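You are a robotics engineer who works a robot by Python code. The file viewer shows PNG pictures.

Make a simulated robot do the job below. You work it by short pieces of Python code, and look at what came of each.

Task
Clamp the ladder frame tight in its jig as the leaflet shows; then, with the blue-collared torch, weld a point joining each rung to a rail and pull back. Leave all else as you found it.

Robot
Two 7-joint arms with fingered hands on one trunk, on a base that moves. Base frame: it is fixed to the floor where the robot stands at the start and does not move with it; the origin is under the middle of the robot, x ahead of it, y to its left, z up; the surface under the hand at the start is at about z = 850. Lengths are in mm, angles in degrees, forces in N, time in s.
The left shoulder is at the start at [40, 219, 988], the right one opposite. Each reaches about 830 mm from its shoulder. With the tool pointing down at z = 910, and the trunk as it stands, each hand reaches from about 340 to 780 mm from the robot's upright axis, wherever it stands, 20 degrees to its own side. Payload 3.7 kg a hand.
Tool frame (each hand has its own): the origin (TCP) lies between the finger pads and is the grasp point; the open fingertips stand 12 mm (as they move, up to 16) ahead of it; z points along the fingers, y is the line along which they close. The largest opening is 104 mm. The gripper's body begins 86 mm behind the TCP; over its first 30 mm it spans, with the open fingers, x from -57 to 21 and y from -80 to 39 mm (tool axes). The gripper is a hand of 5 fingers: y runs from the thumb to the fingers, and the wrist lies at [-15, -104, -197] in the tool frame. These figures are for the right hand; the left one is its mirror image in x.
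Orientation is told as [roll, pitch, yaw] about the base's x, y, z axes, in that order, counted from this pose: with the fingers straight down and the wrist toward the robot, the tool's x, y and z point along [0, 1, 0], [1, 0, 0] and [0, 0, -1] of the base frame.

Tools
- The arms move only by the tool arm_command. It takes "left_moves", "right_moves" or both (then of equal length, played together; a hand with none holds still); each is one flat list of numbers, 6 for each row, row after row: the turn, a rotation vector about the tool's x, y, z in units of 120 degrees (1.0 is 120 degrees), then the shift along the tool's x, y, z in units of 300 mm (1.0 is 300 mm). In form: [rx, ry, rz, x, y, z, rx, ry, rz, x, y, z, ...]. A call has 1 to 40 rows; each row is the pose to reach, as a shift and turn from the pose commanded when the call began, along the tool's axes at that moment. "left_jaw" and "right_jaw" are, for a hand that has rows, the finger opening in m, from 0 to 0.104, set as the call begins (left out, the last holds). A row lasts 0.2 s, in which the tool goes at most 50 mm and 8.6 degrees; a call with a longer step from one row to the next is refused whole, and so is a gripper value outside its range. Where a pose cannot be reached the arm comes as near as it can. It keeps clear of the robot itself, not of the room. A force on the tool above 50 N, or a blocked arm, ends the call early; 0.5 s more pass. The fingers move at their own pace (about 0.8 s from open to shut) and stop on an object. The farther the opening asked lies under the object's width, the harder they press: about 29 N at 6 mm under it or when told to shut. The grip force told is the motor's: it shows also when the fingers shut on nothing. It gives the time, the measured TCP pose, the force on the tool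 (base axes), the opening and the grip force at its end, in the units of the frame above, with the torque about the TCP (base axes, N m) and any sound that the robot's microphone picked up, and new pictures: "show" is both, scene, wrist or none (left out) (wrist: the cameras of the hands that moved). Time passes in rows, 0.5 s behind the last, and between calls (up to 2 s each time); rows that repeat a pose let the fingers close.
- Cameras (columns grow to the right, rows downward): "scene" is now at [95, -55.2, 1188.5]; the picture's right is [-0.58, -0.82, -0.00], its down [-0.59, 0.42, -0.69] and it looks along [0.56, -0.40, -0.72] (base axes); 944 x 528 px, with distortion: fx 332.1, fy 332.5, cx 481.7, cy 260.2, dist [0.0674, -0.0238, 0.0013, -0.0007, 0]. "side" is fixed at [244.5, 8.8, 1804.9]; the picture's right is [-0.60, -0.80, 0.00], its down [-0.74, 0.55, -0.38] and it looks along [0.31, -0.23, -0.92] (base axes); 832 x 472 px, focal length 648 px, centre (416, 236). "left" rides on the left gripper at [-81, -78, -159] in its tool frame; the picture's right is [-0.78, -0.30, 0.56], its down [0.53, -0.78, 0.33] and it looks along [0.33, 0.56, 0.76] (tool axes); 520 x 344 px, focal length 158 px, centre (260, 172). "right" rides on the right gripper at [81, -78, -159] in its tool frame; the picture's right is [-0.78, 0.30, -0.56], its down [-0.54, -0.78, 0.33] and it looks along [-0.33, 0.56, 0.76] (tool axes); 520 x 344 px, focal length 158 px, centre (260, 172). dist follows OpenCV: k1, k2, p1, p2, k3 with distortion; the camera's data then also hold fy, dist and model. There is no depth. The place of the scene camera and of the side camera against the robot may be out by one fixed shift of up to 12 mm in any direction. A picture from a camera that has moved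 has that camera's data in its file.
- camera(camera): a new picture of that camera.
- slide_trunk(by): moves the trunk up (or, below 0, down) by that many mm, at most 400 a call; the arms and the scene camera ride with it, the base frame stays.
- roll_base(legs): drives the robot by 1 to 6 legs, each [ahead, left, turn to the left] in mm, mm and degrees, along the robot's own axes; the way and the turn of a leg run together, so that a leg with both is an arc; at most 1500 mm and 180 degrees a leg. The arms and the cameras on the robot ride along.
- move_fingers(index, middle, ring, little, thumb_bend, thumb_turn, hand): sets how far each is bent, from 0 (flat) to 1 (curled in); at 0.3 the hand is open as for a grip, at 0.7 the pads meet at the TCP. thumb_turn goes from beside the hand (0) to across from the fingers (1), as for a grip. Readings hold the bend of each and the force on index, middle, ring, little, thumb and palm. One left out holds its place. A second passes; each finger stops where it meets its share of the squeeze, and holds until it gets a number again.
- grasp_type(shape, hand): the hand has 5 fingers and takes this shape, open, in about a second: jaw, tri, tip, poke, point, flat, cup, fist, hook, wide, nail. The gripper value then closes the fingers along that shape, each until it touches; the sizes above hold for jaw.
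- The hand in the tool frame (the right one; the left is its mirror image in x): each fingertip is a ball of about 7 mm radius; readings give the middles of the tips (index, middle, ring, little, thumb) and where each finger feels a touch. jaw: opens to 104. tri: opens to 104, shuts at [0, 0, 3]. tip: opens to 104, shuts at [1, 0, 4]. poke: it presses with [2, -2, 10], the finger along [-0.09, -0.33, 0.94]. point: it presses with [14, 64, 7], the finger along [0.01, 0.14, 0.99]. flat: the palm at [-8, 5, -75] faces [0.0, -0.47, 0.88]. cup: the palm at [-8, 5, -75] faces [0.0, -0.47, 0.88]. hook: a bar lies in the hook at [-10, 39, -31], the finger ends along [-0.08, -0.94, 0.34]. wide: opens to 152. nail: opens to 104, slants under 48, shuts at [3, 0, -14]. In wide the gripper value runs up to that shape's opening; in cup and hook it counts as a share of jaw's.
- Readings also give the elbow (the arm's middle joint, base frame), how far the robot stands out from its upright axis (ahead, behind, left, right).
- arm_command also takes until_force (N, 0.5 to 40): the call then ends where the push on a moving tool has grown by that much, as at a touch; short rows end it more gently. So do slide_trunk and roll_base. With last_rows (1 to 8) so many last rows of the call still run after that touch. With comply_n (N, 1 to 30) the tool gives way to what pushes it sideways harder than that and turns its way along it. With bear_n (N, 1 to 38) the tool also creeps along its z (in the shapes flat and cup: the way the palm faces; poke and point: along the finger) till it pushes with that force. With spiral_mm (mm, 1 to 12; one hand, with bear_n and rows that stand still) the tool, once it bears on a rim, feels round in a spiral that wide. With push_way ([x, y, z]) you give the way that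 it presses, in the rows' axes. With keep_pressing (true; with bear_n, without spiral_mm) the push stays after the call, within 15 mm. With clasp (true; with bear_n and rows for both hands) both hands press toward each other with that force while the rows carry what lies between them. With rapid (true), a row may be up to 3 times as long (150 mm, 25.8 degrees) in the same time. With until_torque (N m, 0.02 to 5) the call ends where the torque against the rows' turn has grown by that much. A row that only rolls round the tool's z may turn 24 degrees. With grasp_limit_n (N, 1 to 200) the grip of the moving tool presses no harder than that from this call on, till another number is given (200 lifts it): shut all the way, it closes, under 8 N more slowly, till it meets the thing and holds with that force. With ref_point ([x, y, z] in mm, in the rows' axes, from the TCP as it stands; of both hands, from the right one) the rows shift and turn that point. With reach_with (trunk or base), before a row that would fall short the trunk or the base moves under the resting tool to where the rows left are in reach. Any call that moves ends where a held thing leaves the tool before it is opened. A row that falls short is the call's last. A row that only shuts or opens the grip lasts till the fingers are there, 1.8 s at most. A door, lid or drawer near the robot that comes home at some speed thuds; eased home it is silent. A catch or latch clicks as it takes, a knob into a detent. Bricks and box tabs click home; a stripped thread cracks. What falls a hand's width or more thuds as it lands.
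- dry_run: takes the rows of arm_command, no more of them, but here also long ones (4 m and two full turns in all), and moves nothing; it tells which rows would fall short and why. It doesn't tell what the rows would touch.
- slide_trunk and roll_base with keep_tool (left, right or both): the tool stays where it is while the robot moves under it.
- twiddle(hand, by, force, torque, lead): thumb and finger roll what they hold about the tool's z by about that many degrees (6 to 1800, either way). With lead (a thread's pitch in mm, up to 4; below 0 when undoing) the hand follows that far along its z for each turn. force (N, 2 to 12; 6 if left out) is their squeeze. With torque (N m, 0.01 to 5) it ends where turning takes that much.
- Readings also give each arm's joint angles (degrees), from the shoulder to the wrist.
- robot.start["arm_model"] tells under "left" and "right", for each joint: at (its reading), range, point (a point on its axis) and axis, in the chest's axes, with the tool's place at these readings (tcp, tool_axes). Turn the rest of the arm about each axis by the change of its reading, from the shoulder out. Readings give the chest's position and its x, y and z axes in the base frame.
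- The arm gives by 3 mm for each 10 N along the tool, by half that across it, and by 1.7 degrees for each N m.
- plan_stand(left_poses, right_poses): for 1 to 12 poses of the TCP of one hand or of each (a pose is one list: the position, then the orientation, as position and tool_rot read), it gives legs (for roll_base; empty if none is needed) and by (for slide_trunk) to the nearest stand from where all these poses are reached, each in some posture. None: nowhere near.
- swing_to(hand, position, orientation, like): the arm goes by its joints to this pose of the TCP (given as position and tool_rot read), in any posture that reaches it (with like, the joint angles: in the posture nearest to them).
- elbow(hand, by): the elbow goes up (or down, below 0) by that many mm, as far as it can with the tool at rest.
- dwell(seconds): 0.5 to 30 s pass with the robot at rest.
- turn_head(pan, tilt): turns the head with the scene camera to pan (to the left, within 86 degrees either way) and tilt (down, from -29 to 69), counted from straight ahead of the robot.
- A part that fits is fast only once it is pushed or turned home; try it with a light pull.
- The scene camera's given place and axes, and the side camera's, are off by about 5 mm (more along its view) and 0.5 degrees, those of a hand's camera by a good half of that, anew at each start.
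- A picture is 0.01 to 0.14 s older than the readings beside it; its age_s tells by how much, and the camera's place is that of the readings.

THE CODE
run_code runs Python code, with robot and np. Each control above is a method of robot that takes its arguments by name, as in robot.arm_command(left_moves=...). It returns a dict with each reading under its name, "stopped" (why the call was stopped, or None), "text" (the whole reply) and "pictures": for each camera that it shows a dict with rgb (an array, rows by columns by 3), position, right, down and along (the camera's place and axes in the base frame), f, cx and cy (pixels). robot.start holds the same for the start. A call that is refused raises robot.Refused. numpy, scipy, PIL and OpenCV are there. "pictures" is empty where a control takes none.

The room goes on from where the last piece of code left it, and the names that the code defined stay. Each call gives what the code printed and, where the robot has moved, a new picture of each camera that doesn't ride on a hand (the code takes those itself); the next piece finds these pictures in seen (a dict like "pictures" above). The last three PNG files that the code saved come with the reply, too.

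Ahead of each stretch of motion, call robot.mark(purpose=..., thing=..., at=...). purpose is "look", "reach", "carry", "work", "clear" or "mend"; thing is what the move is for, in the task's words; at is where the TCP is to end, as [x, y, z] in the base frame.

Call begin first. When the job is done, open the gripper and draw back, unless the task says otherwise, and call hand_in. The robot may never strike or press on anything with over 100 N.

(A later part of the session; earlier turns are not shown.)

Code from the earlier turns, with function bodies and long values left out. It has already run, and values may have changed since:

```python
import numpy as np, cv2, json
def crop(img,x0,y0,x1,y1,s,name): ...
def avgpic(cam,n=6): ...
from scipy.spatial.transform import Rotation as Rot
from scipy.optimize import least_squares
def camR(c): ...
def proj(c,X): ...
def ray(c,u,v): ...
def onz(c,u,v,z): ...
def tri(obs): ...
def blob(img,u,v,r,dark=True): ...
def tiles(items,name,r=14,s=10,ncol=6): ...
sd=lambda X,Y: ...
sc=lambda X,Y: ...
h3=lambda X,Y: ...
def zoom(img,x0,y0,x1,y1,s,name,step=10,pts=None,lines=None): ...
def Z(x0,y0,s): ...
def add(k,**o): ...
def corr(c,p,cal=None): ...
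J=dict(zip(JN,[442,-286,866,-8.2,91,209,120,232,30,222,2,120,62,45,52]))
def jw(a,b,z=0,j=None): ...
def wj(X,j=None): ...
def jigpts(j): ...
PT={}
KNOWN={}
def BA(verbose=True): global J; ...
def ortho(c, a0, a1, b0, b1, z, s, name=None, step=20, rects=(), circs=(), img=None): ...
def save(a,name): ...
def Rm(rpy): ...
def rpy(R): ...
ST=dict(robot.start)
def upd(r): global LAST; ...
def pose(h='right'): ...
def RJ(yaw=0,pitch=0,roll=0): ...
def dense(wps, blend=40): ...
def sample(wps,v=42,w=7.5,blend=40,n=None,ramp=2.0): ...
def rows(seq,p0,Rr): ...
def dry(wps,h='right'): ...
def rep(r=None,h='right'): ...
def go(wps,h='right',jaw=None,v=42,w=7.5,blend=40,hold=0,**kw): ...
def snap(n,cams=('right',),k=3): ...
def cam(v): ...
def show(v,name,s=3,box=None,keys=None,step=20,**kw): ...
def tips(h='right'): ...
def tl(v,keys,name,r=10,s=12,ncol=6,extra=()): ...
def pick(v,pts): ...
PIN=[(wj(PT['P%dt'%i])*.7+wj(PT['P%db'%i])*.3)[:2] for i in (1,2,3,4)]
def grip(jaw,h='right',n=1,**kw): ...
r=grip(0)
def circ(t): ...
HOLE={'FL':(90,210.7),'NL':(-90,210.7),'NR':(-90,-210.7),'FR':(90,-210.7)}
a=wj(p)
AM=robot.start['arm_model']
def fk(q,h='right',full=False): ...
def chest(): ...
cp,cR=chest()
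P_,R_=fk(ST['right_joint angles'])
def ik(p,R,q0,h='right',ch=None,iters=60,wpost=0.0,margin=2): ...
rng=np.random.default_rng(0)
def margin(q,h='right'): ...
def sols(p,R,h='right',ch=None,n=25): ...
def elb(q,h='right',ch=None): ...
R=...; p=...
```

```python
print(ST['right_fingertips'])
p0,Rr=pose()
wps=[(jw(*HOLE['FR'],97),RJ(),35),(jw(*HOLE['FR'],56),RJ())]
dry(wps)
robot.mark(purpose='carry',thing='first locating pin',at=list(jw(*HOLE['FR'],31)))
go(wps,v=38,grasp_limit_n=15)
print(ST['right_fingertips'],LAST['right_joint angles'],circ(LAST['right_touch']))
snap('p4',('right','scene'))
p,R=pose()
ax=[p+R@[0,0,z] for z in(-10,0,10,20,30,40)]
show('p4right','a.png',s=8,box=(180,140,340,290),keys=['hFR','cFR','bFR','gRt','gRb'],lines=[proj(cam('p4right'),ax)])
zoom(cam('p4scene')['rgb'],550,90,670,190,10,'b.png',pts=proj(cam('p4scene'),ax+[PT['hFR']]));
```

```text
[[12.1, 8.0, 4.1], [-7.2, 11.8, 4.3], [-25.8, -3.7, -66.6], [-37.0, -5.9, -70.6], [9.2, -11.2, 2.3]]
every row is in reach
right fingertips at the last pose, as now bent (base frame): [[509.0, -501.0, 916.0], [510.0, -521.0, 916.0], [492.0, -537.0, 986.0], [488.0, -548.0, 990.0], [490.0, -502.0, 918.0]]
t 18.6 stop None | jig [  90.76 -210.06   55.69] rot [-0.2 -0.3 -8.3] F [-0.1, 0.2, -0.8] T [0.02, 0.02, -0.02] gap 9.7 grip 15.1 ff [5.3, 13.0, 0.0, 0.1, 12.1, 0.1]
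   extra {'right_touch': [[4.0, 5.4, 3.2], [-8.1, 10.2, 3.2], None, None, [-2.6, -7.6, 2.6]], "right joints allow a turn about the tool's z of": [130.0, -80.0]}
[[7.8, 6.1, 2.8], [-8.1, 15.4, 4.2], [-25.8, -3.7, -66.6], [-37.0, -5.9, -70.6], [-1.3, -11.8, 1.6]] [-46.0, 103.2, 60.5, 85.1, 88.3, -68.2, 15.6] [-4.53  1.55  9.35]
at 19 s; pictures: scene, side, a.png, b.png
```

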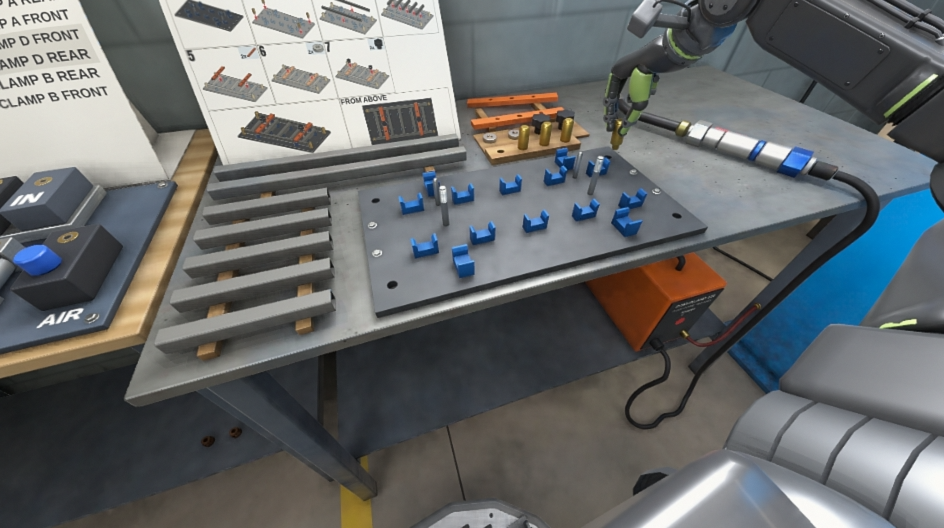

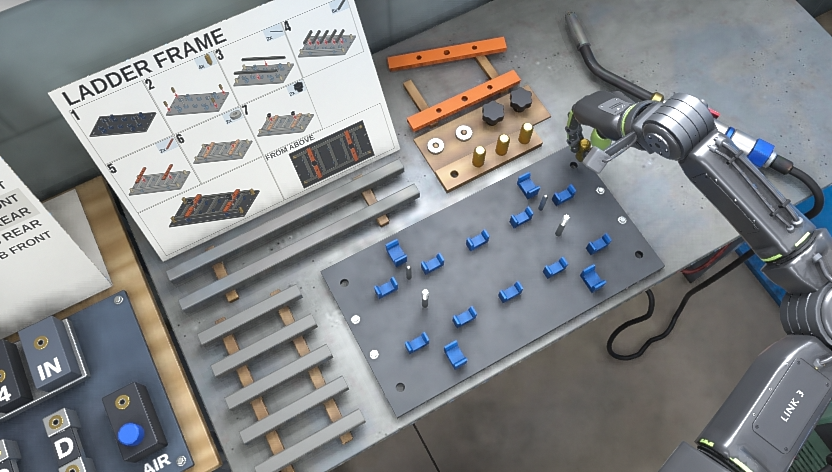

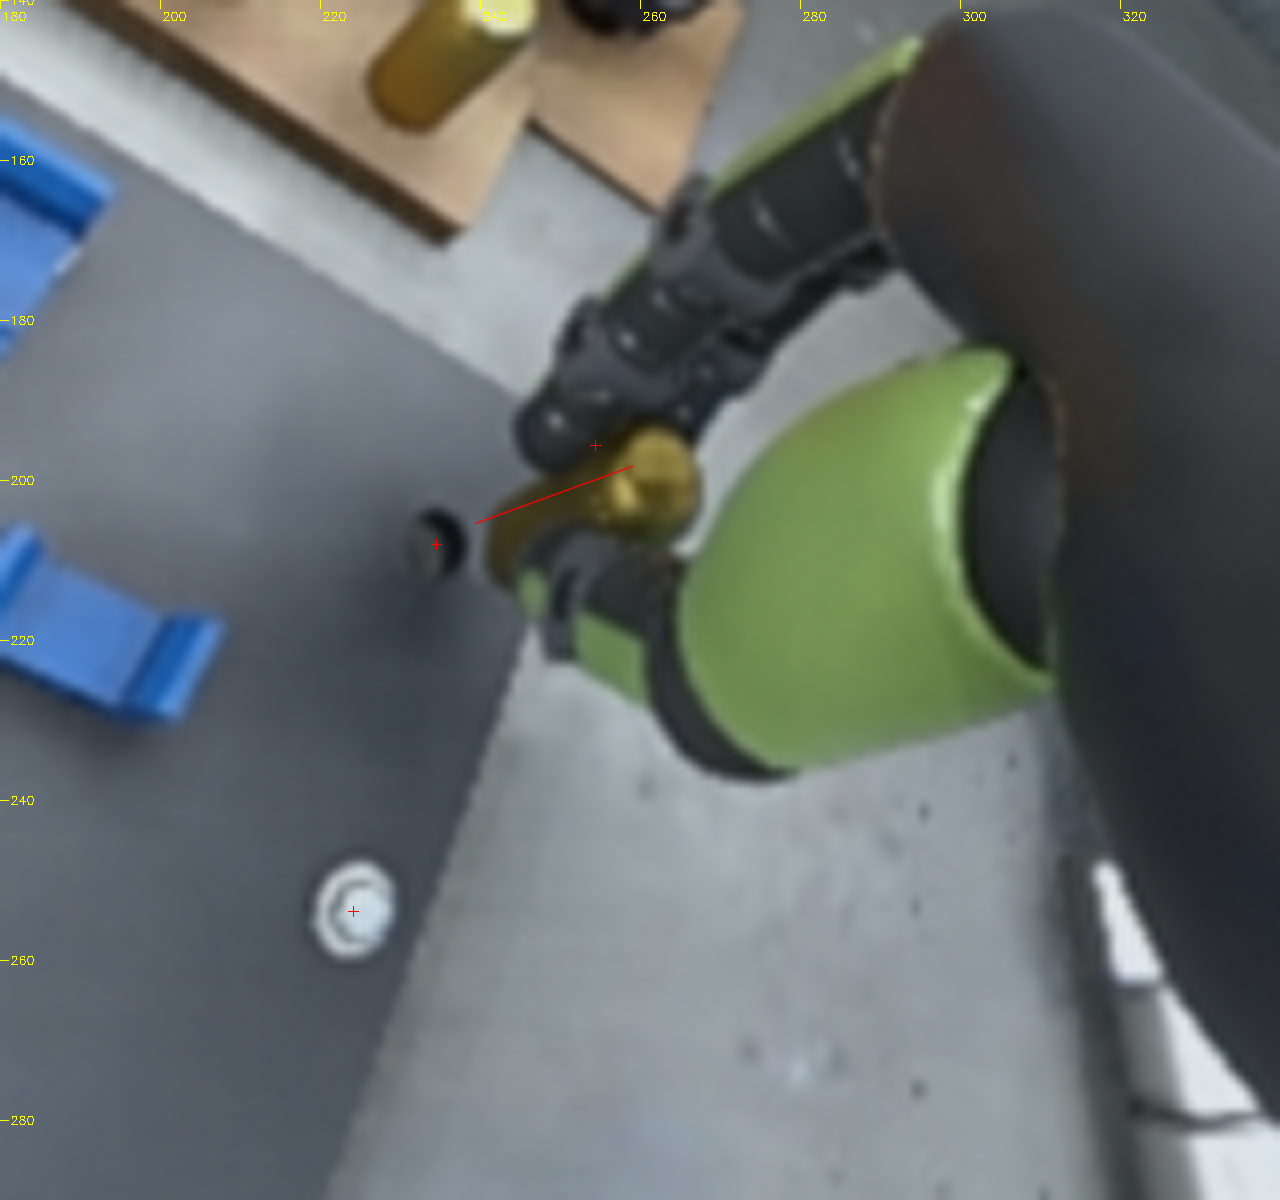

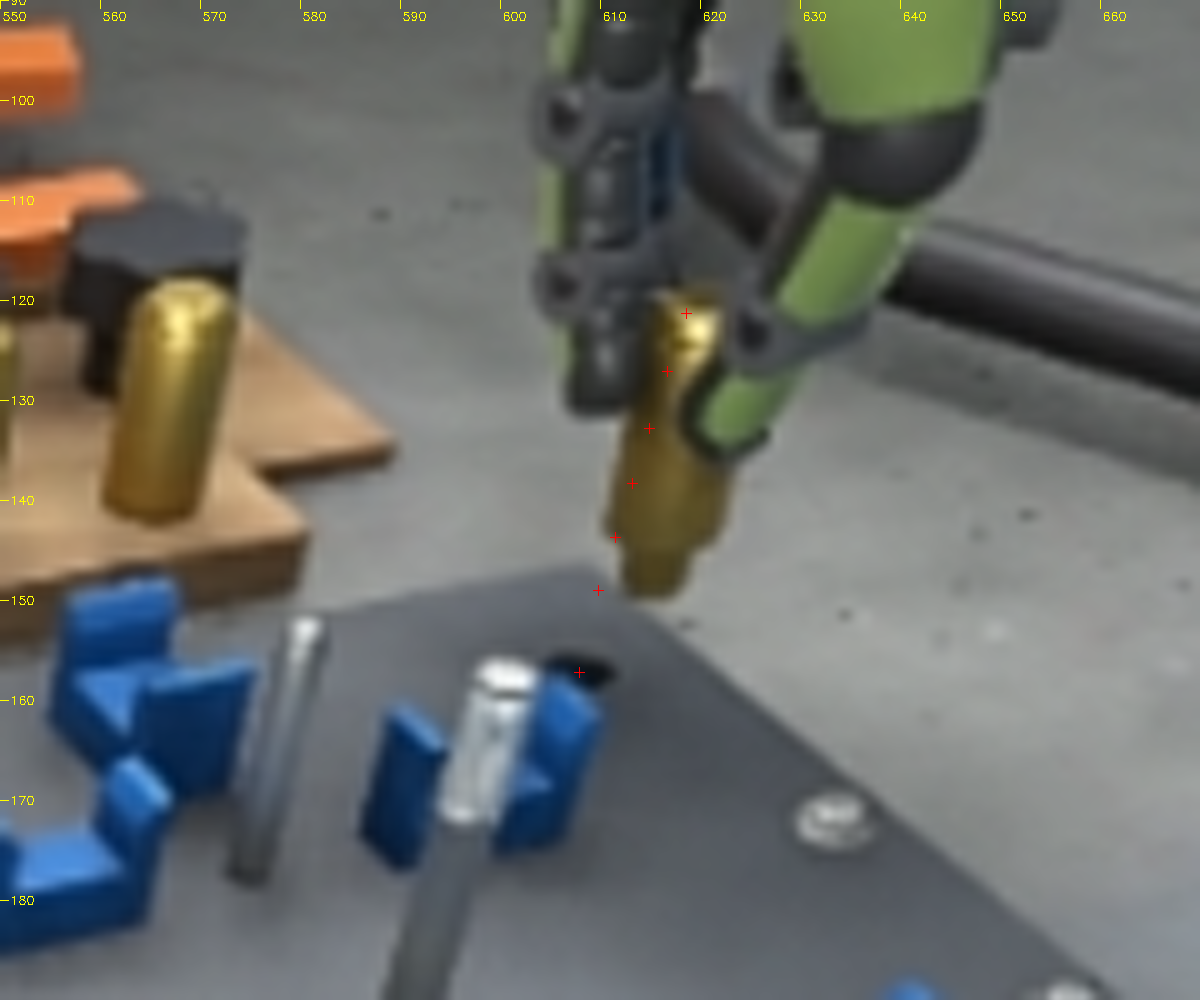

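```python
snap('p4',('side',))
def cyl_lines(c,p0,ax,prof):
    ax=np.array(ax,float)/np.linalg.norm(ax);u=np.cross(ax,[1,.1,0]);u/=np.linalg.norm(u);w=np.cross(ax,u);t=np.linspace(0,2*np.pi,33)
    L=[proj(c,p0+ax*s+r*(np.outer(np.cos(t),u)+np.outer(np.sin(t),w))) for s,r in prof]
    n=np.cross(ax,p0-c['position']);n/=np.linalg.norm(n)
    for sg in(1,-1): L.append(proj(c,[p0+ax*s+sg*r*n for s,r in prof]))
    return L
PINPROF=[(0,7),(6,10),(41,10),(41,6),(51,6)]
def multi(views,X,lines,name,r=28,s=9):
    T=[]
    for v in views:
        c=cam(v);u,w=proj(c,X)[0];Hh,W=c['rgb'].shape[:2]
        x0=int(np.clip(u-r,0,W-2*r));y0=int(np.clip(w-r,0,Hh-2*r))
        T.append(np.vstack([zoom(c['rgb'],x0,y0,x0+2*r,y0+2*r,s,None),zoom(c['rgb'],x0,y0,x0+2*r,y0+2*r,s,None,lines=lines(c))]))
    save(np.hstack(T),name)
top,e=tri([(cam('p4scene'),(619,120)),(cam('p4right'),(262.75,199.75))]);print(R.T@(top-p),e)
bot,e=tri([(cam('p4scene'),(616.3,142.5)),(cam('p4right'),(247.5,207.5))]);print(R.T@(bot-p),e)
multi(['p4scene','p4right','p4side'],(top+bot)/2,lambda c:cyl_lines(c,top,bot-top,PINPROF),'a.png',r=25,s=10)
```

```text
[ -3.11   1.15 -11.2 ] [array([1.1, 0. ]), array([-0.7, -1.3])]
[-7.58 -1.72 28.07] [array([-0.2, -0. ]), array([0.1, 0.2])]
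at 19 s; pictures: a.png
```

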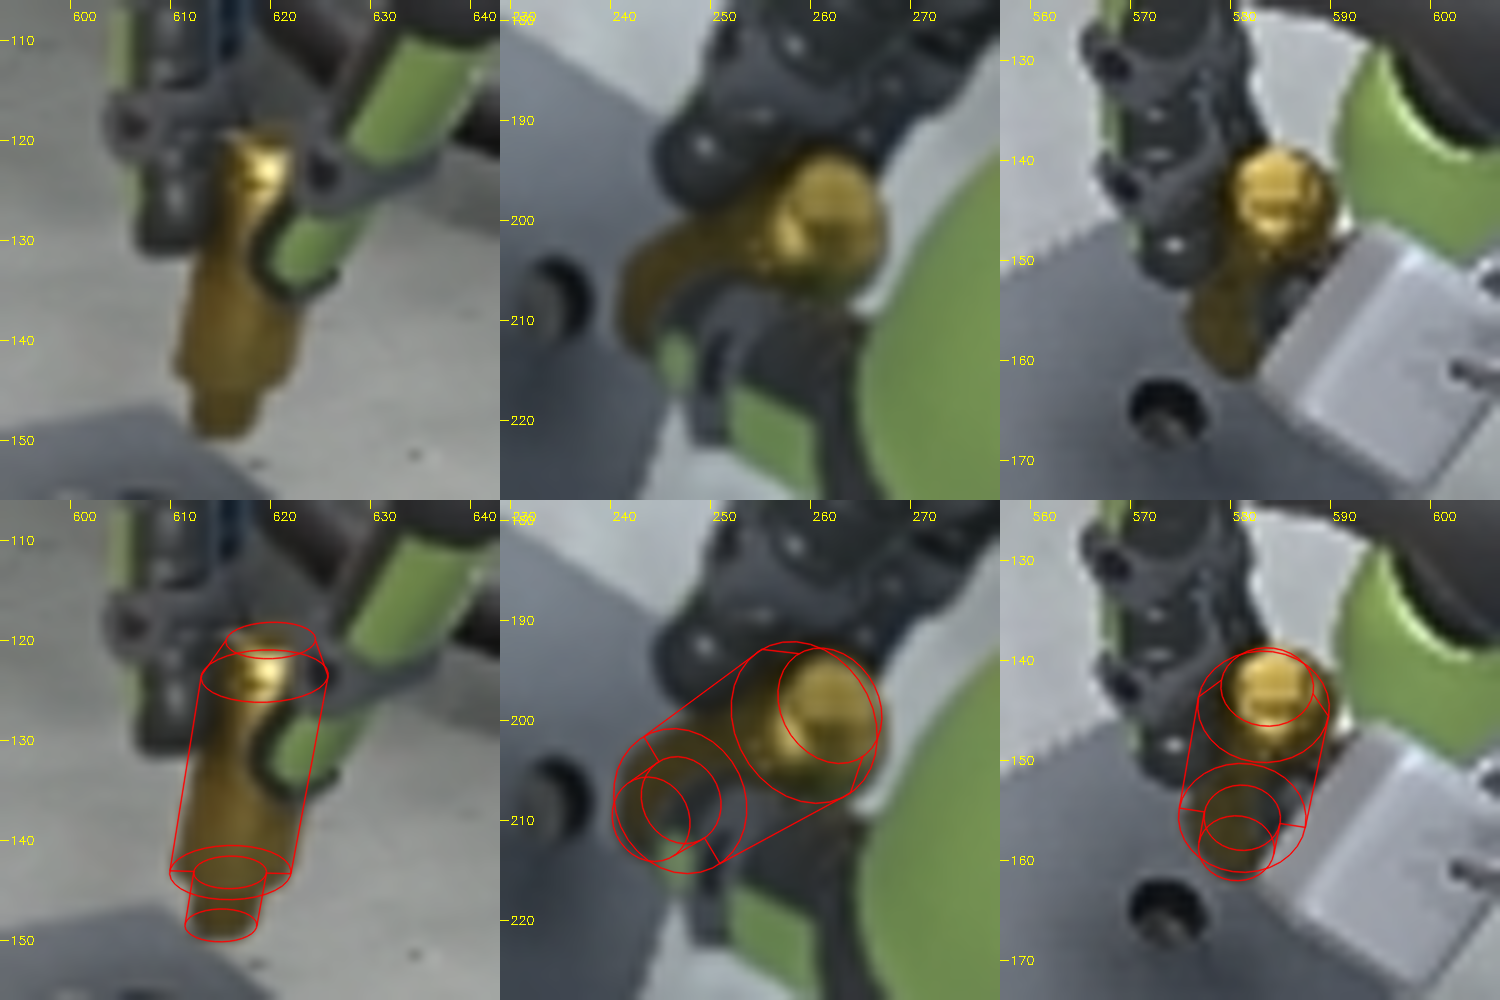

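```python
def align(R,axis_tool,to=(0,0,-1.)):
    a=R@np.array(axis_tool,float);a/=np.linalg.norm(a);v=np.cross(a,to);s=np.linalg.norm(v)
    return Rot.from_rotvec(v/max(s,1e-9)*np.arctan2(s,a@np.array(to))).as_matrix()@R
def press(n,h='right',rowsn=3,**kw):
    r=upd(robot.arm_command(**{h+'_moves':[0.]*6*rowsn},bear_n=n,**kw));rep(r,h);return r
tipT=np.array([-9.0,-2.3,39.5]);axT=tipT-np.array([-3.6,1.5,-11.2])
Rn=align(RJ(),axT);print(rpy(Rn))
go([(jw(*HOLE['FR'],8)-Rn@tipT,Rn),(jw(*HOLE['FR'],1.5)-Rn@tipT,Rn)],v=12,w=4,blend=4)
p,R=pose();print('tip',wj(p+R@tipT))
r=press(12,spiral_mm=4,push_way=list(axT/np.linalg.norm(axT)))
p,R=pose();print('tip',wj(p+R@tipT));print(r['text'][-500:])
snap('p5',('right','scene','side'))
multi(['p5scene','p5right','p5side'],jw(*HOLE['FR'],20),lambda c:cyl_lines(c,jw(*HOLE['FR'],41),[0,0,-1],PINPROF),'a.png',r=25,s=10)
```

```text
[ 6.08 -4.26 -8.42]
t 19.9 stop None | jig [  88.24 -207.29   42.49] rot [ 6.2 -4.2 -8.4] F [0.8, 0.7, -0.7] T [0.01, 0.02, 0.02] gap 9.6 grip 14.9 ff [4.1, 12.9, 0.0, 0.0, 12.0, 0.0]
   extra {'right_touch': [[3.2, 4.5, 2.7], [-7.8, 11.7, 3.8], None, None, [-1.7, -8.0, 3.3]], "right joints allow a turn about the tool's z of": [140.0, -80.0]}
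tip [  88.88 -211.98    2.19]
t 35.1 stop stopped in row 3 (right hand): it sank and bears again, or is held from two sides; the commanded pose is now the measured one | jig [ 100.69 -196.91    9.69] rot [ 2.3 -5.5 -5.3] F [1.7, 1.2, 1.1] T [-0.01, 0.01, -0.01] gap 1.2 grip 14.6 ff [0.1, 0.0, 0.0, 0.0, 0.5, 0.0]
   extra {'left_mean force': [0.02, -0.06, 0.0], 'right_mean force': [0.91, 0.21, 4.36], 'right_touch': [None, None, None, None, [-7.4, -12.6, -17.4]], "right joints allow a turn about the tool's z of": [150.0, -80.0], 'the right tool went since the first touch': [14.8, 7.4, -30.8], 'stopped in row 3 (right hand)': 'it sank and bears again, or is held from two sides; the commanded pose is now the measured one'}
tip [ 102.59 -204.23  -30.18]
turn about the tool's z of: [150.0, -80.0]
the right tool went since the first touch: [14.8, 7.4, -30.8]
trunk travel left (down, up): [-224.0, 247.0]
robot x, y, heading: [-0.7, -0.8, -0.2]
stands out: [556.0, 429.0, 589.0, 586.0]
chest position: [0.2, -0.3, 986.6]
chest axes: [[1.0, -0.0001, -0.0001], [0.0001, 1.0, 0.0], [0.0001, 0.0, 1.0]]
head pan, tilt: [-27.1, 46.1]
stopped in row 3 (right hand): it sank and bears again, or is held from two sides; the commanded pose is now the measured one
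at 35 s; pictures: scene, side, a.png
```

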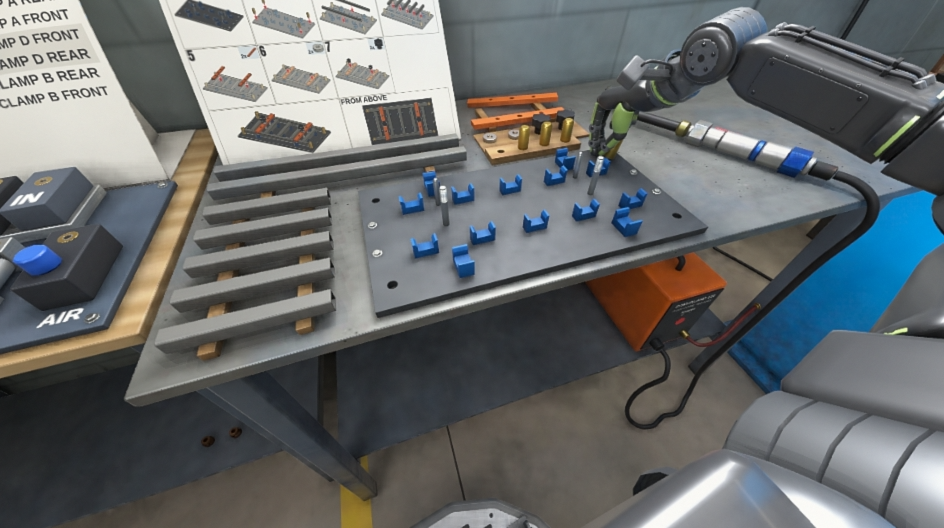

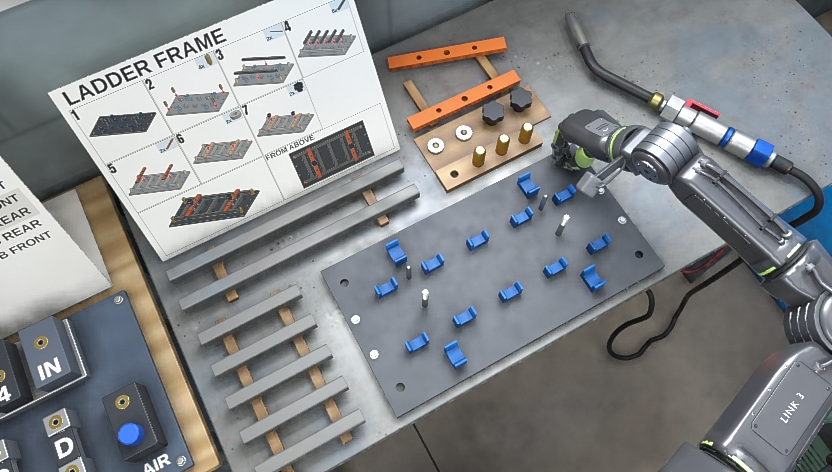

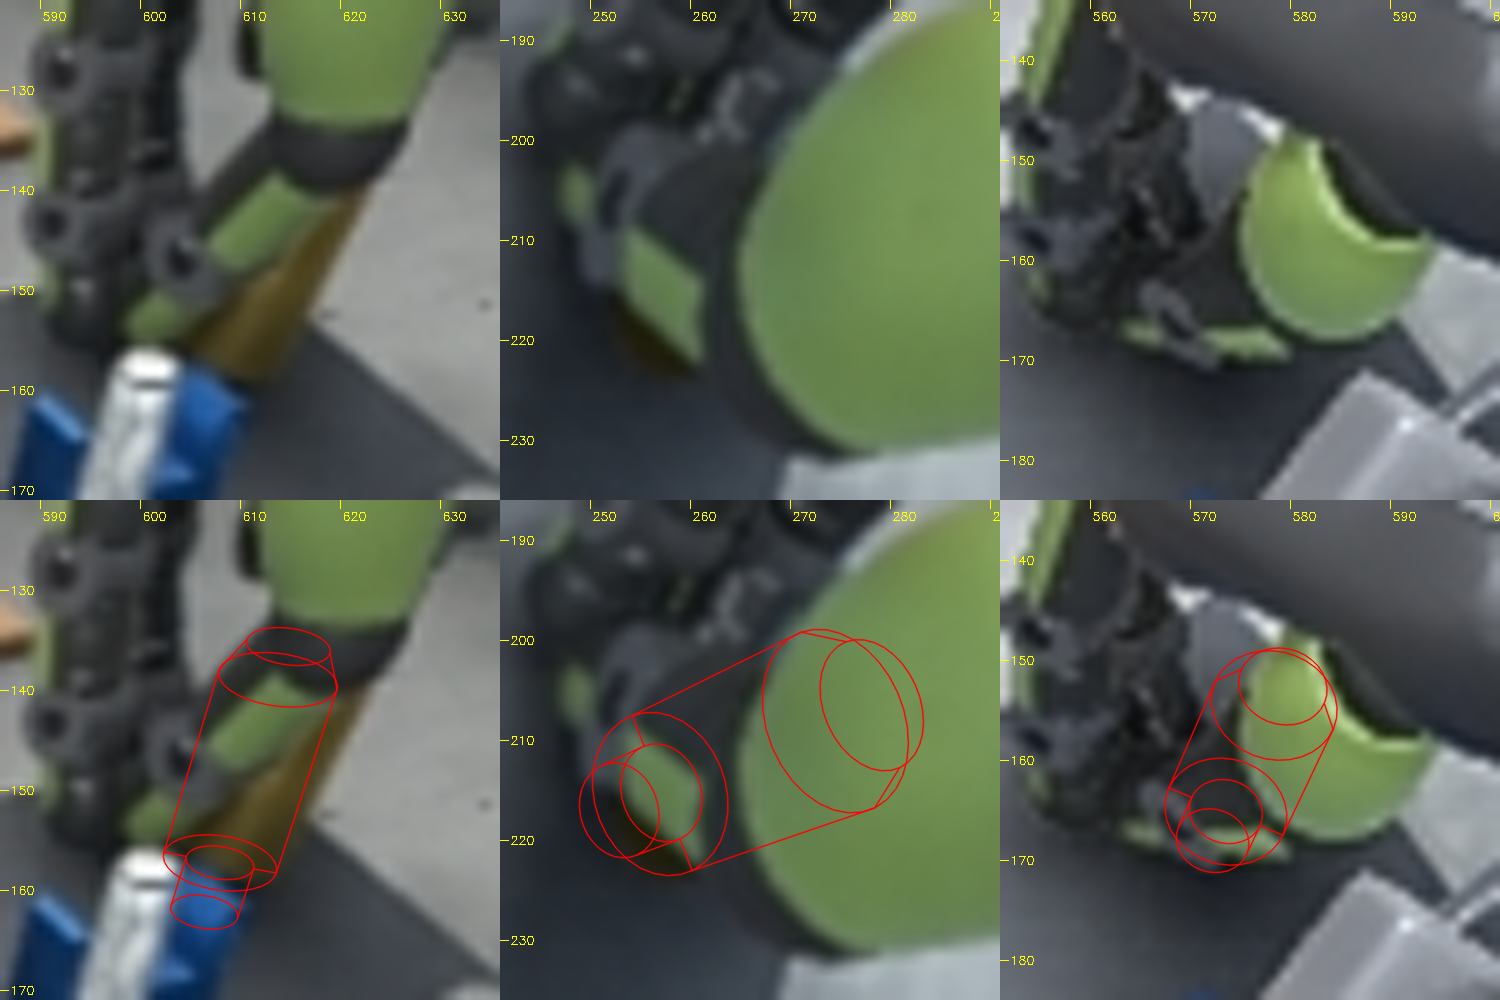

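```python
p,R=pose();a=wj(p)
robot.mark(purpose='mend',thing='first locating pin',at=list(jw(*HOLE['FR'],62)))
go([(jw(a[0]+2,a[1]+7,16),R,6),(jw(a[0]+2,a[1]+7,58),RJ(),8),(jw(*HOLE['FR'],64),RJ())],v=18,w=4)
print(ST['right_fingertips'])
snap('p6',('right','scene','side'))
multi(['p6scene','p6right','p6side'],jw(*HOLE['FR'],25),lambda c:cyl_lines(c,jw(*HOLE['FR'],41),[0,0,-1],PINPROF),'a.png',r=25,s=10)
```

```text
t 36.9 stop None | jig [  90.91 -212.47   61.39] rot [-0.2  0.  -8.2] F [0.9, -0.1, 0.3] T [0.0, 0.01, -0.02] gap 1.2 grip 14.8 ff [0.0, 0.0, 0.1, 0.0, 0.1, 0.0]
   extra {"right joints allow a turn about the tool's z of": [130.0, -80.0]}
[[8.0, 2.8, 2.6], [-10.0, 3.0, 0.9], [-25.8, -3.7, -66.6], [-37.0, -5.9, -70.6], [1.1, -3.6, -0.7]]
at 37 s; pictures: scene, side, a.png
```

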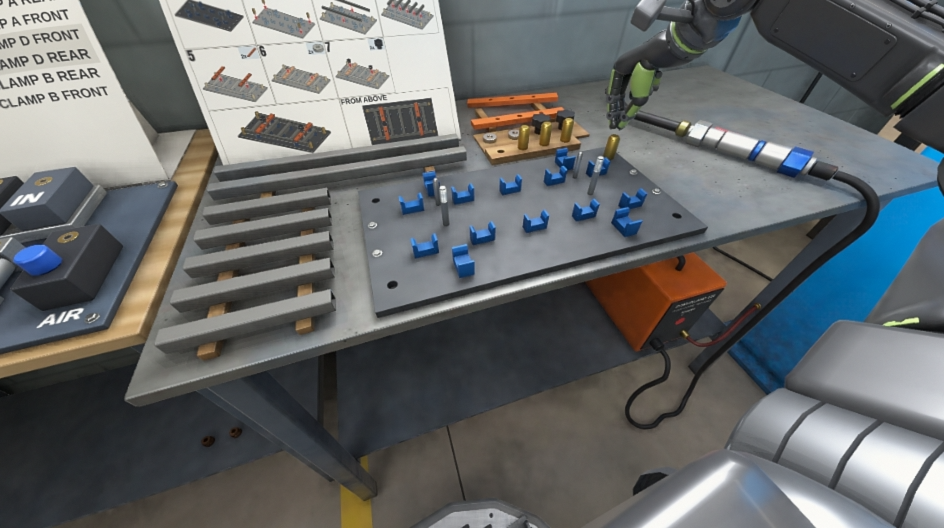

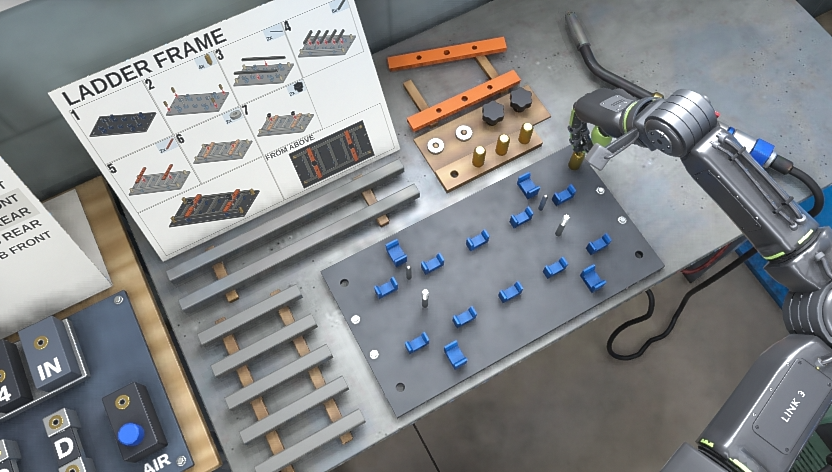

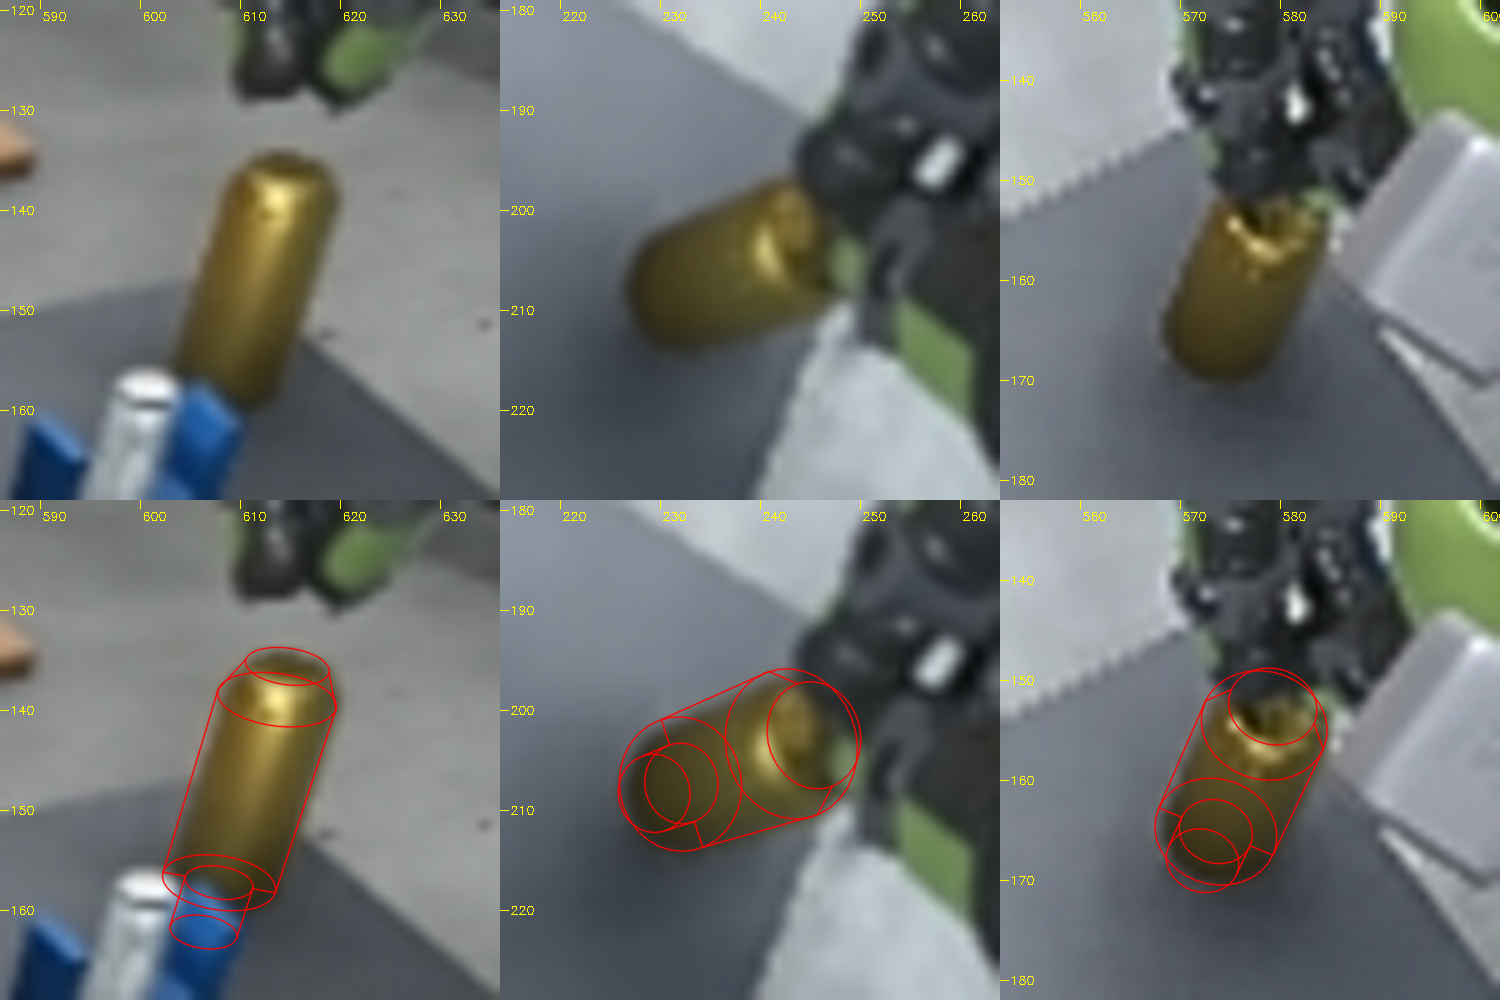

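```python
robot.mark(purpose='work',thing='first locating pin',at=list(jw(87.2,-218,49)))
r=go([(jw(87.2,-218.2,55),RJ(),3),(jw(87.2,-218.2,41),RJ())],v=4,until_force=14)
print(ST['right_fingertips'],[wj(t) for t in tips()][0]);print([k for k in r if k not in robot.start])
```

```text
t 38.8 stop None | jig [  86.79 -218.21   48.69] rot [ 0.5 -0.9 -8.2] F [0.8, -3.6, 10.9] T [0.05, -0.04, 0.0] gap 1.1 grip 15.0 ff [19.2, 0.0, 0.0, 0.0, 0.1, 0.0]
   extra {'right_touch': [[4.1, 2.7, 7.9], None, None, None, None], "right joints allow a turn about the tool's z of": [140.0, -80.0]}
[[7.6, 2.0, 3.0], [-10.0, 3.0, 0.9], [-25.8, -3.7, -66.6], [-37.0, -5.9, -70.6], [0.9, -3.2, 0.3]] [  88.83 -210.59   45.79]
['right_touch', "right joints allow a turn about the tool's z of"]
at 39 s; pictures: scene, side
```

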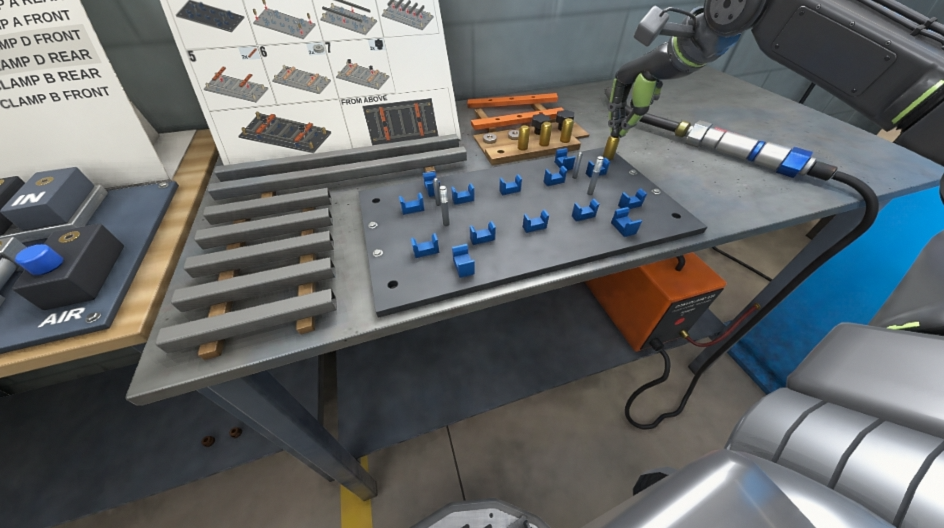

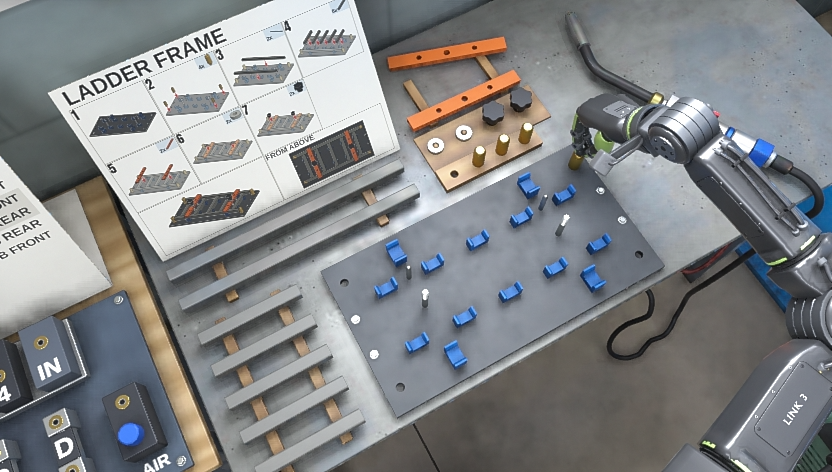

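```python
WT=[0.0]
def cmdpose(h='right'):
    p,R=pose(h);Fv=np.array(ST[h+'_force'],float)+[0,0,WT[0]]
    if np.linalg.norm(Fv)<2.0: return p,R
    ft=R.T@Fv;Tq=np.array(ST[h+'_ft_torque'],float)
    return p-R@(ft*[.15,.15,.3]),R
def go(wps,h='right',jaw=None,v=42,w=7.5,blend=40,hold=0,check=True,**kw):
    p0,Rr=cmdpose(h);seq=sample([(p0,Rr)]+list(wps),v,w,blend);seq+=[seq[-1]]*hold
    assert len(seq)<=40,len(seq)
    a={h+'_moves':rows(seq,p0,Rr)}
    if check:
        t=robot.dry_run(**a)['text']
        if not t.startswith('every row is in reach'): print('NOT MOVED:',t);raise RuntimeError('reach')
    if jaw is not None: a[h+'_jaw']=jaw/1000
    r=upd(robot.arm_command(**a,**kw));rep(r,h);return r
def rep(r=None,h='right'):
    r=r or LAST;e=np.array(ST[h+'_tool_rot'])-[0,0,J['yaw']]
    print('t',r.get('time'),'| jig',wj(ST[h+'_position']).round(1),'rot',e.round(1),'F',ST[h+'_force'],'T',ST[h+'_ft_torque'],'gap',ST[h+'_finger_gap'],'grip',ST[h+'_grip_force'],'ff',ST[h+'_finger forces'],'| stop' if r.get('stopped') else '',r.get('stopped') or '')
    ex={k:v for k,v in r.items() if k not in robot.start and 'joints allow' not in k and not k.startswith('left_mean') and not k.startswith('stopped in')}
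    if ex: print('    ',ex)
robot.mark(purpose='reach',thing='second locating pin',at=list(jw(*PIN[3],30)))
go([(jw(87,-218,75),RJ(),12),(jw(*PIN[3],72),RJ(),18),(jw(*PIN[3],30),RJ())],v=28,jaw=38)
r=grip(10,grasp_limit_n=12,n=2);print(circ(r['right_touch']))
```

```text
t 41.4 | jig [ 169.8 -166.6   24.6] rot [-0.3  1.   0.1] F [0.5, 0.3, -0.2] T [-0.03, 0.01, 0.0] gap 38.4 grip 0.1 ff [0.0, 0.0, 0.1, 0.0, 0.0, 0.0]  
t 42.9 | jig [ 170.9 -166.6   23.4] rot [-0.3  1.   0.1] F [0.7, 0.4, -0.5] T [0.0, -0.01, -0.01] gap 14.4 grip 11.8 ff [4.6, 4.8, 0.1, 0.1, 9.1, 0.1]  
     {'right_mean force': [0.46, -0.1, 0.12], 'right_touch': [[7.4, 8.7, 3.6], [-5.7, 8.1, 4.6], None, None, [1.1, -9.1, 2.3]]}
   tips [[8.8, 12.7, 3.3], [-9.8, 12.2, 3.9], [-25.7, -6.8, -60.0], [-35.9, -7.9, -66.7], [-0.2, -14.9, 2.0]]
[1.19 0.88 9.98]
at 43 s; pictures: scene, side
```

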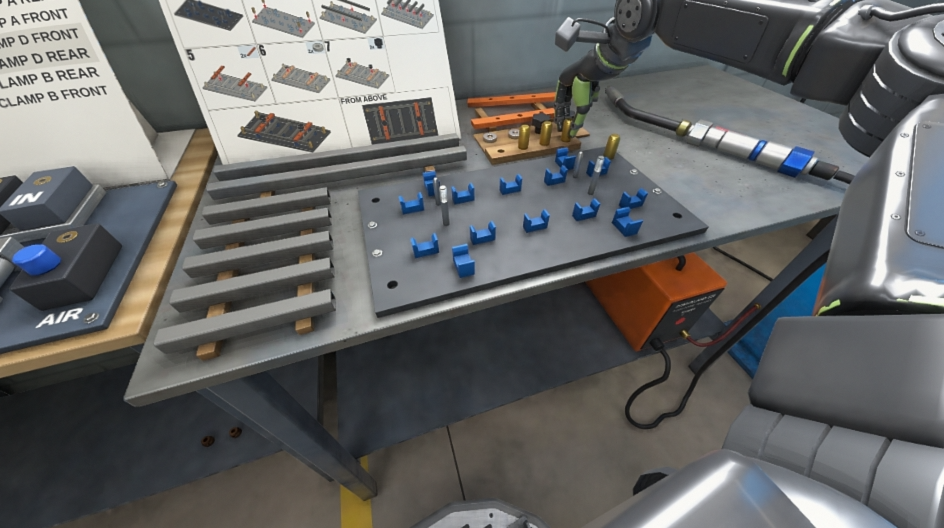

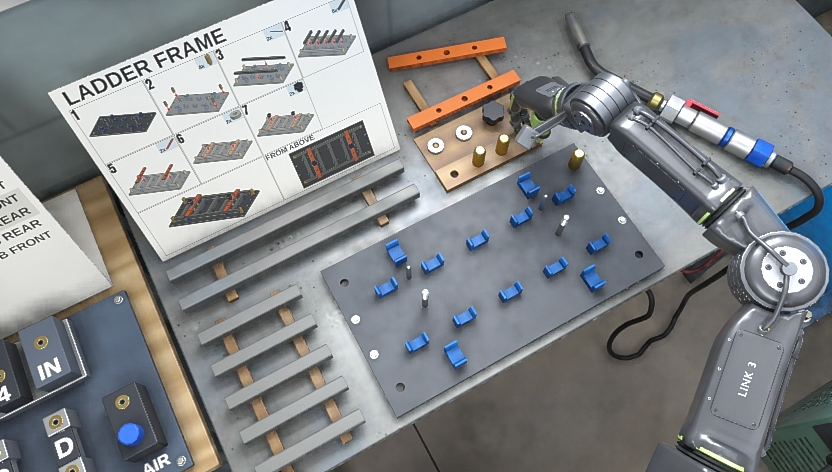

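```python
CMD={}
def cmdpose(h='right'):
    Fv=np.array(ST[h+'_force'],float)+[0,0,WT[0]]
    if np.linalg.norm(Fv)>2.0 and CMD.get(h) is not None: return CMD[h]
    return pose(h)
def go(wps,h='right',jaw=None,v=42,w=7.5,blend=40,hold=0,check=True,**kw):
    p0,Rr=cmdpose(h);seq=sample([(p0,Rr)]+list(wps),v,w,blend);seq+=[seq[-1]]*hold
    assert len(seq)<=40,len(seq)
    a={h+'_moves':rows(seq,p0,Rr)}
    if check:
        t=robot.dry_run(**a)['text']
        if not t.startswith('every row is in reach'): print('NOT MOVED:',t);raise RuntimeError('reach')
    if jaw is not None: a[h+'_jaw']=jaw/1000
    r=upd(robot.arm_command(**a,**kw));rep(r,h)
    CMD[h]=None if (r.get('stopped') or 'bear_n' in kw or 'comply_n' in kw) else seq[-1]
    return r
def pinhold():
    p,R=pose();c=circ(LAST['right_touch']);ax=R.T@[0,0,-1.]
    L=wj(p)[2]+8.5
    return R,np.array([c[0],c[1],3.])+ax*(L-3),c
Rg,tipT,c0=pinhold();print(tipT)
a=wj(pose()[0]);WT[0]=1.0
robot.mark(purpose='carry',thing='second locating pin',at=list(jw(*HOLE['NR'],-10)-Rg@tipT))
go([(jw(a[0],a[1],92),Rg,28),(jw(*HOLE['NR'],60)-Rg@tipT,Rg,28),(jw(*HOLE['NR'],7)-Rg@tipT,Rg)],v=34,hold=1)
print(ST['right_fingertips'],circ(LAST['right_touch']),c0)
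snap('p7',('right','scene','side'));p,R=pose()
axp=R@Rg.T@[0,0,-1.];tp=p+R@tipT;print('tip',wj(tp))
multi(['p7scene','p7right','p7side'],tp-axp*18,lambda c:cyl_lines(c,tp-axp*50,axp,[(0,6.5),(6,9.7),(40,9.7),(40,6),(50,6)])+cyl_lines(c,jw(*HOLE['NR']),[0,0,-1],[(0,6.4)])[:1],'a.png',r=25,s=10)
```

```text
[ 1.35  1.39 31.88]
t 47.0 | jig [ -91.9 -209.9   38.6] rot [-0.3  1.  -0. ] F [0.9, -0.2, -1.3] T [0.02, -0.01, -0.02] gap 13.8 grip 11.8 ff [5.0, 5.0, 0.0, 0.1, 9.1, 0.1]  
     {'right_touch': [[7.4, 8.7, 4.5], [-6.6, 7.1, 3.9], None, None, [1.3, -8.1, 2.4]]}
[[8.8, 12.7, 3.3], [-9.2, 10.4, 4.2], [-24.5, -5.1, -64.5], [-36.9, -4.6, -71.2], [-0.2, -14.9, 2.0]] [1.14 1.47 9.57] [1.19 0.88 9.98]
tip [ -91.1  -208.73    6.68]
at 47 s; pictures: scene, side, a.png
```

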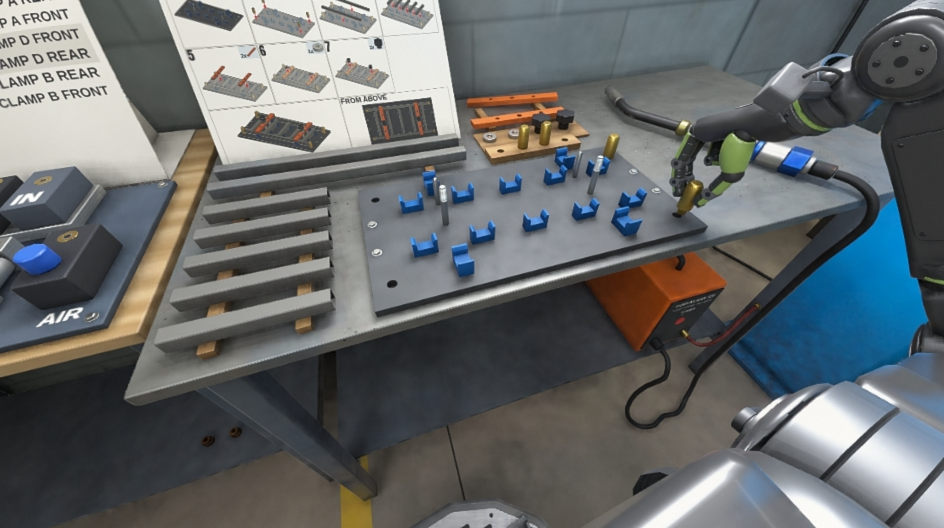

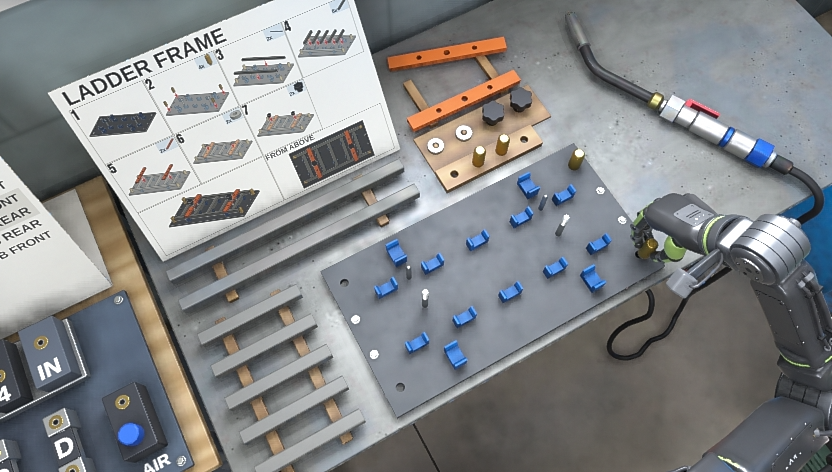

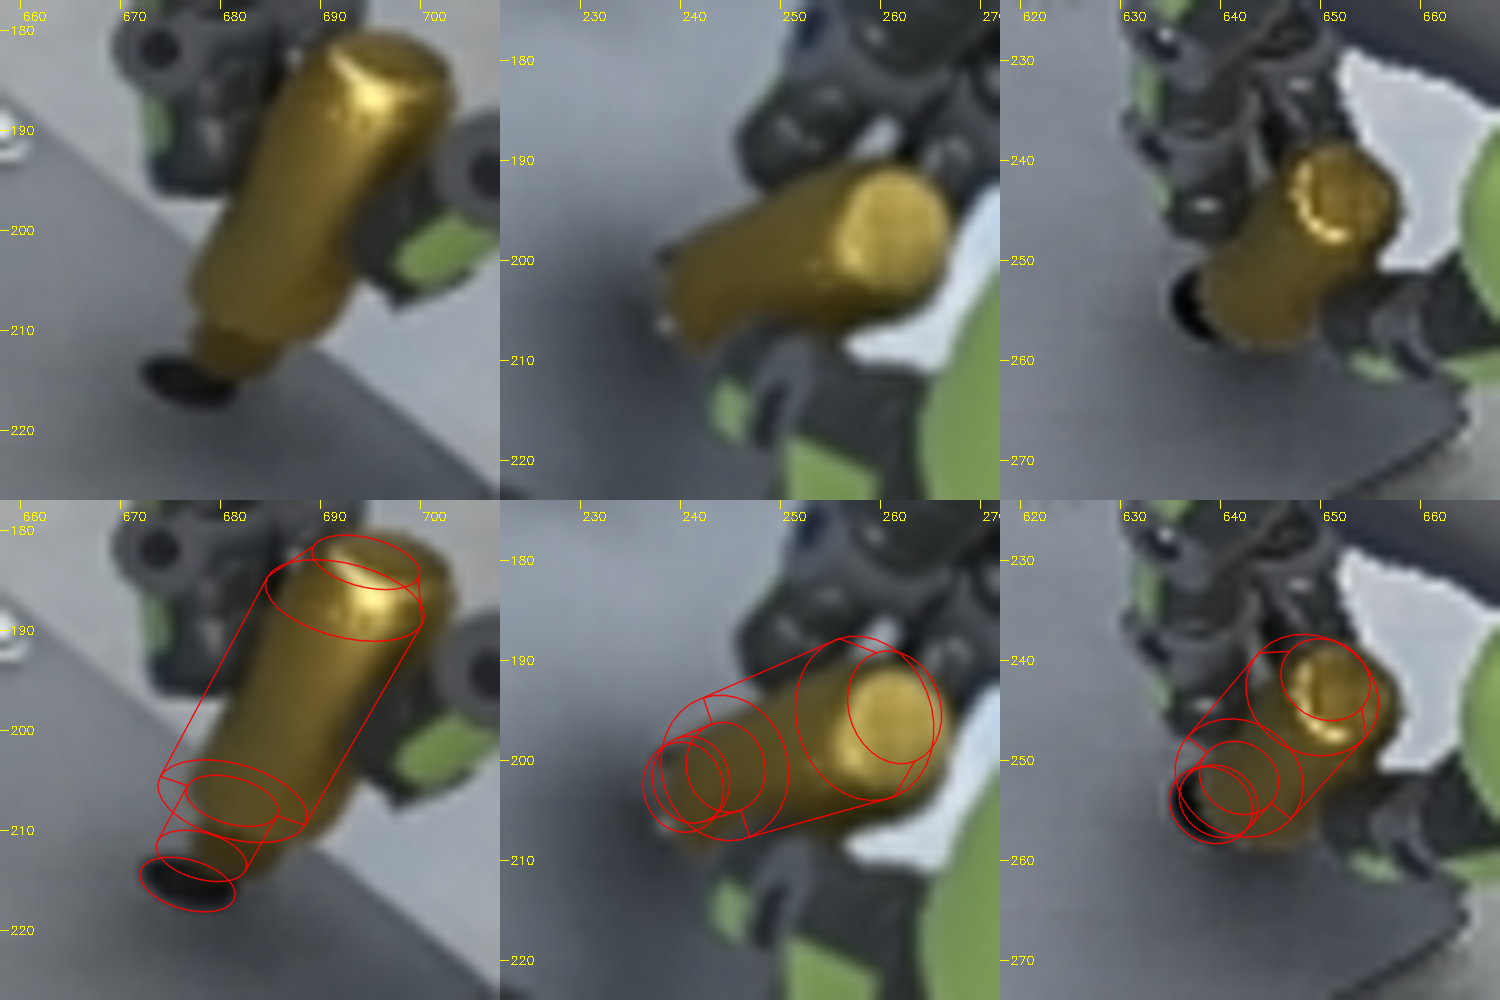

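```python
def t3(**o):
    X,e=tri([(cam(v),p) for v,p in o.items()]);return X,e
for nm,o in dict(top=dict(p7scene=(697.2,183.2),p7side=(652,243.5)),bot=dict(p7scene=(684.5,207.3),p7side=(644.3,253.6)),top3=dict(p7scene=(697.2,183.2),p7side=(652,243.5),p7right=(261.3,197)),bot3=dict(p7scene=(684.5,207.3),p7side=(644.3,253.6),p7right=(244.7,203))).items():
    X,e=t3(**o);print(nm,wj(X),R.T@(X-p),e)
tp_=tips()
for n,i in(('i',0),('m',1),('t',4)): KNOWN['tip7'+n]=PT['tip7'+n]=tp_[i]
tl('p7right',['bNR','bFR','cNR','sRt','sRb','gRt','gRb','cFR','B1a','B1b','tip7i','tip7m'],'a.png')
tl('p3right',['hFL','bFL','bNL','cFL','sLt','gLt','gRt','sLb'],'b.png')
tl('p4right',['hFR','bFR','bNR','P4t','P3t','P2t','W1','W2','gRt','kNR','B1a','B1b'],'c.png')
```

```text
top [ -94.67 -208.04   59.09] [  1.77  -3.1  -20.46] [array([-0.2, -0. ]), array([0.2, 0. ])]
bot [ -95.78 -208.65   19.67] [ 1.36 -3.52 18.98] [array([-0., -0.]), array([0., 0.])]
top3 [ -94.73 -208.15   58.97] [  1.65  -3.16 -20.34] [array([-0.2,  0.1]), array([0.2, 0.1]), array([ 0. , -0.2])]
bot3 [ -95.54 -208.72   19.69] [ 1.29 -3.28 18.95] [array([-0.1, -0.1]), array([-0. , -0.2]), array([-0.2,  0.3])]
at 47 s; pictures: a.png, b.png, c.png
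```

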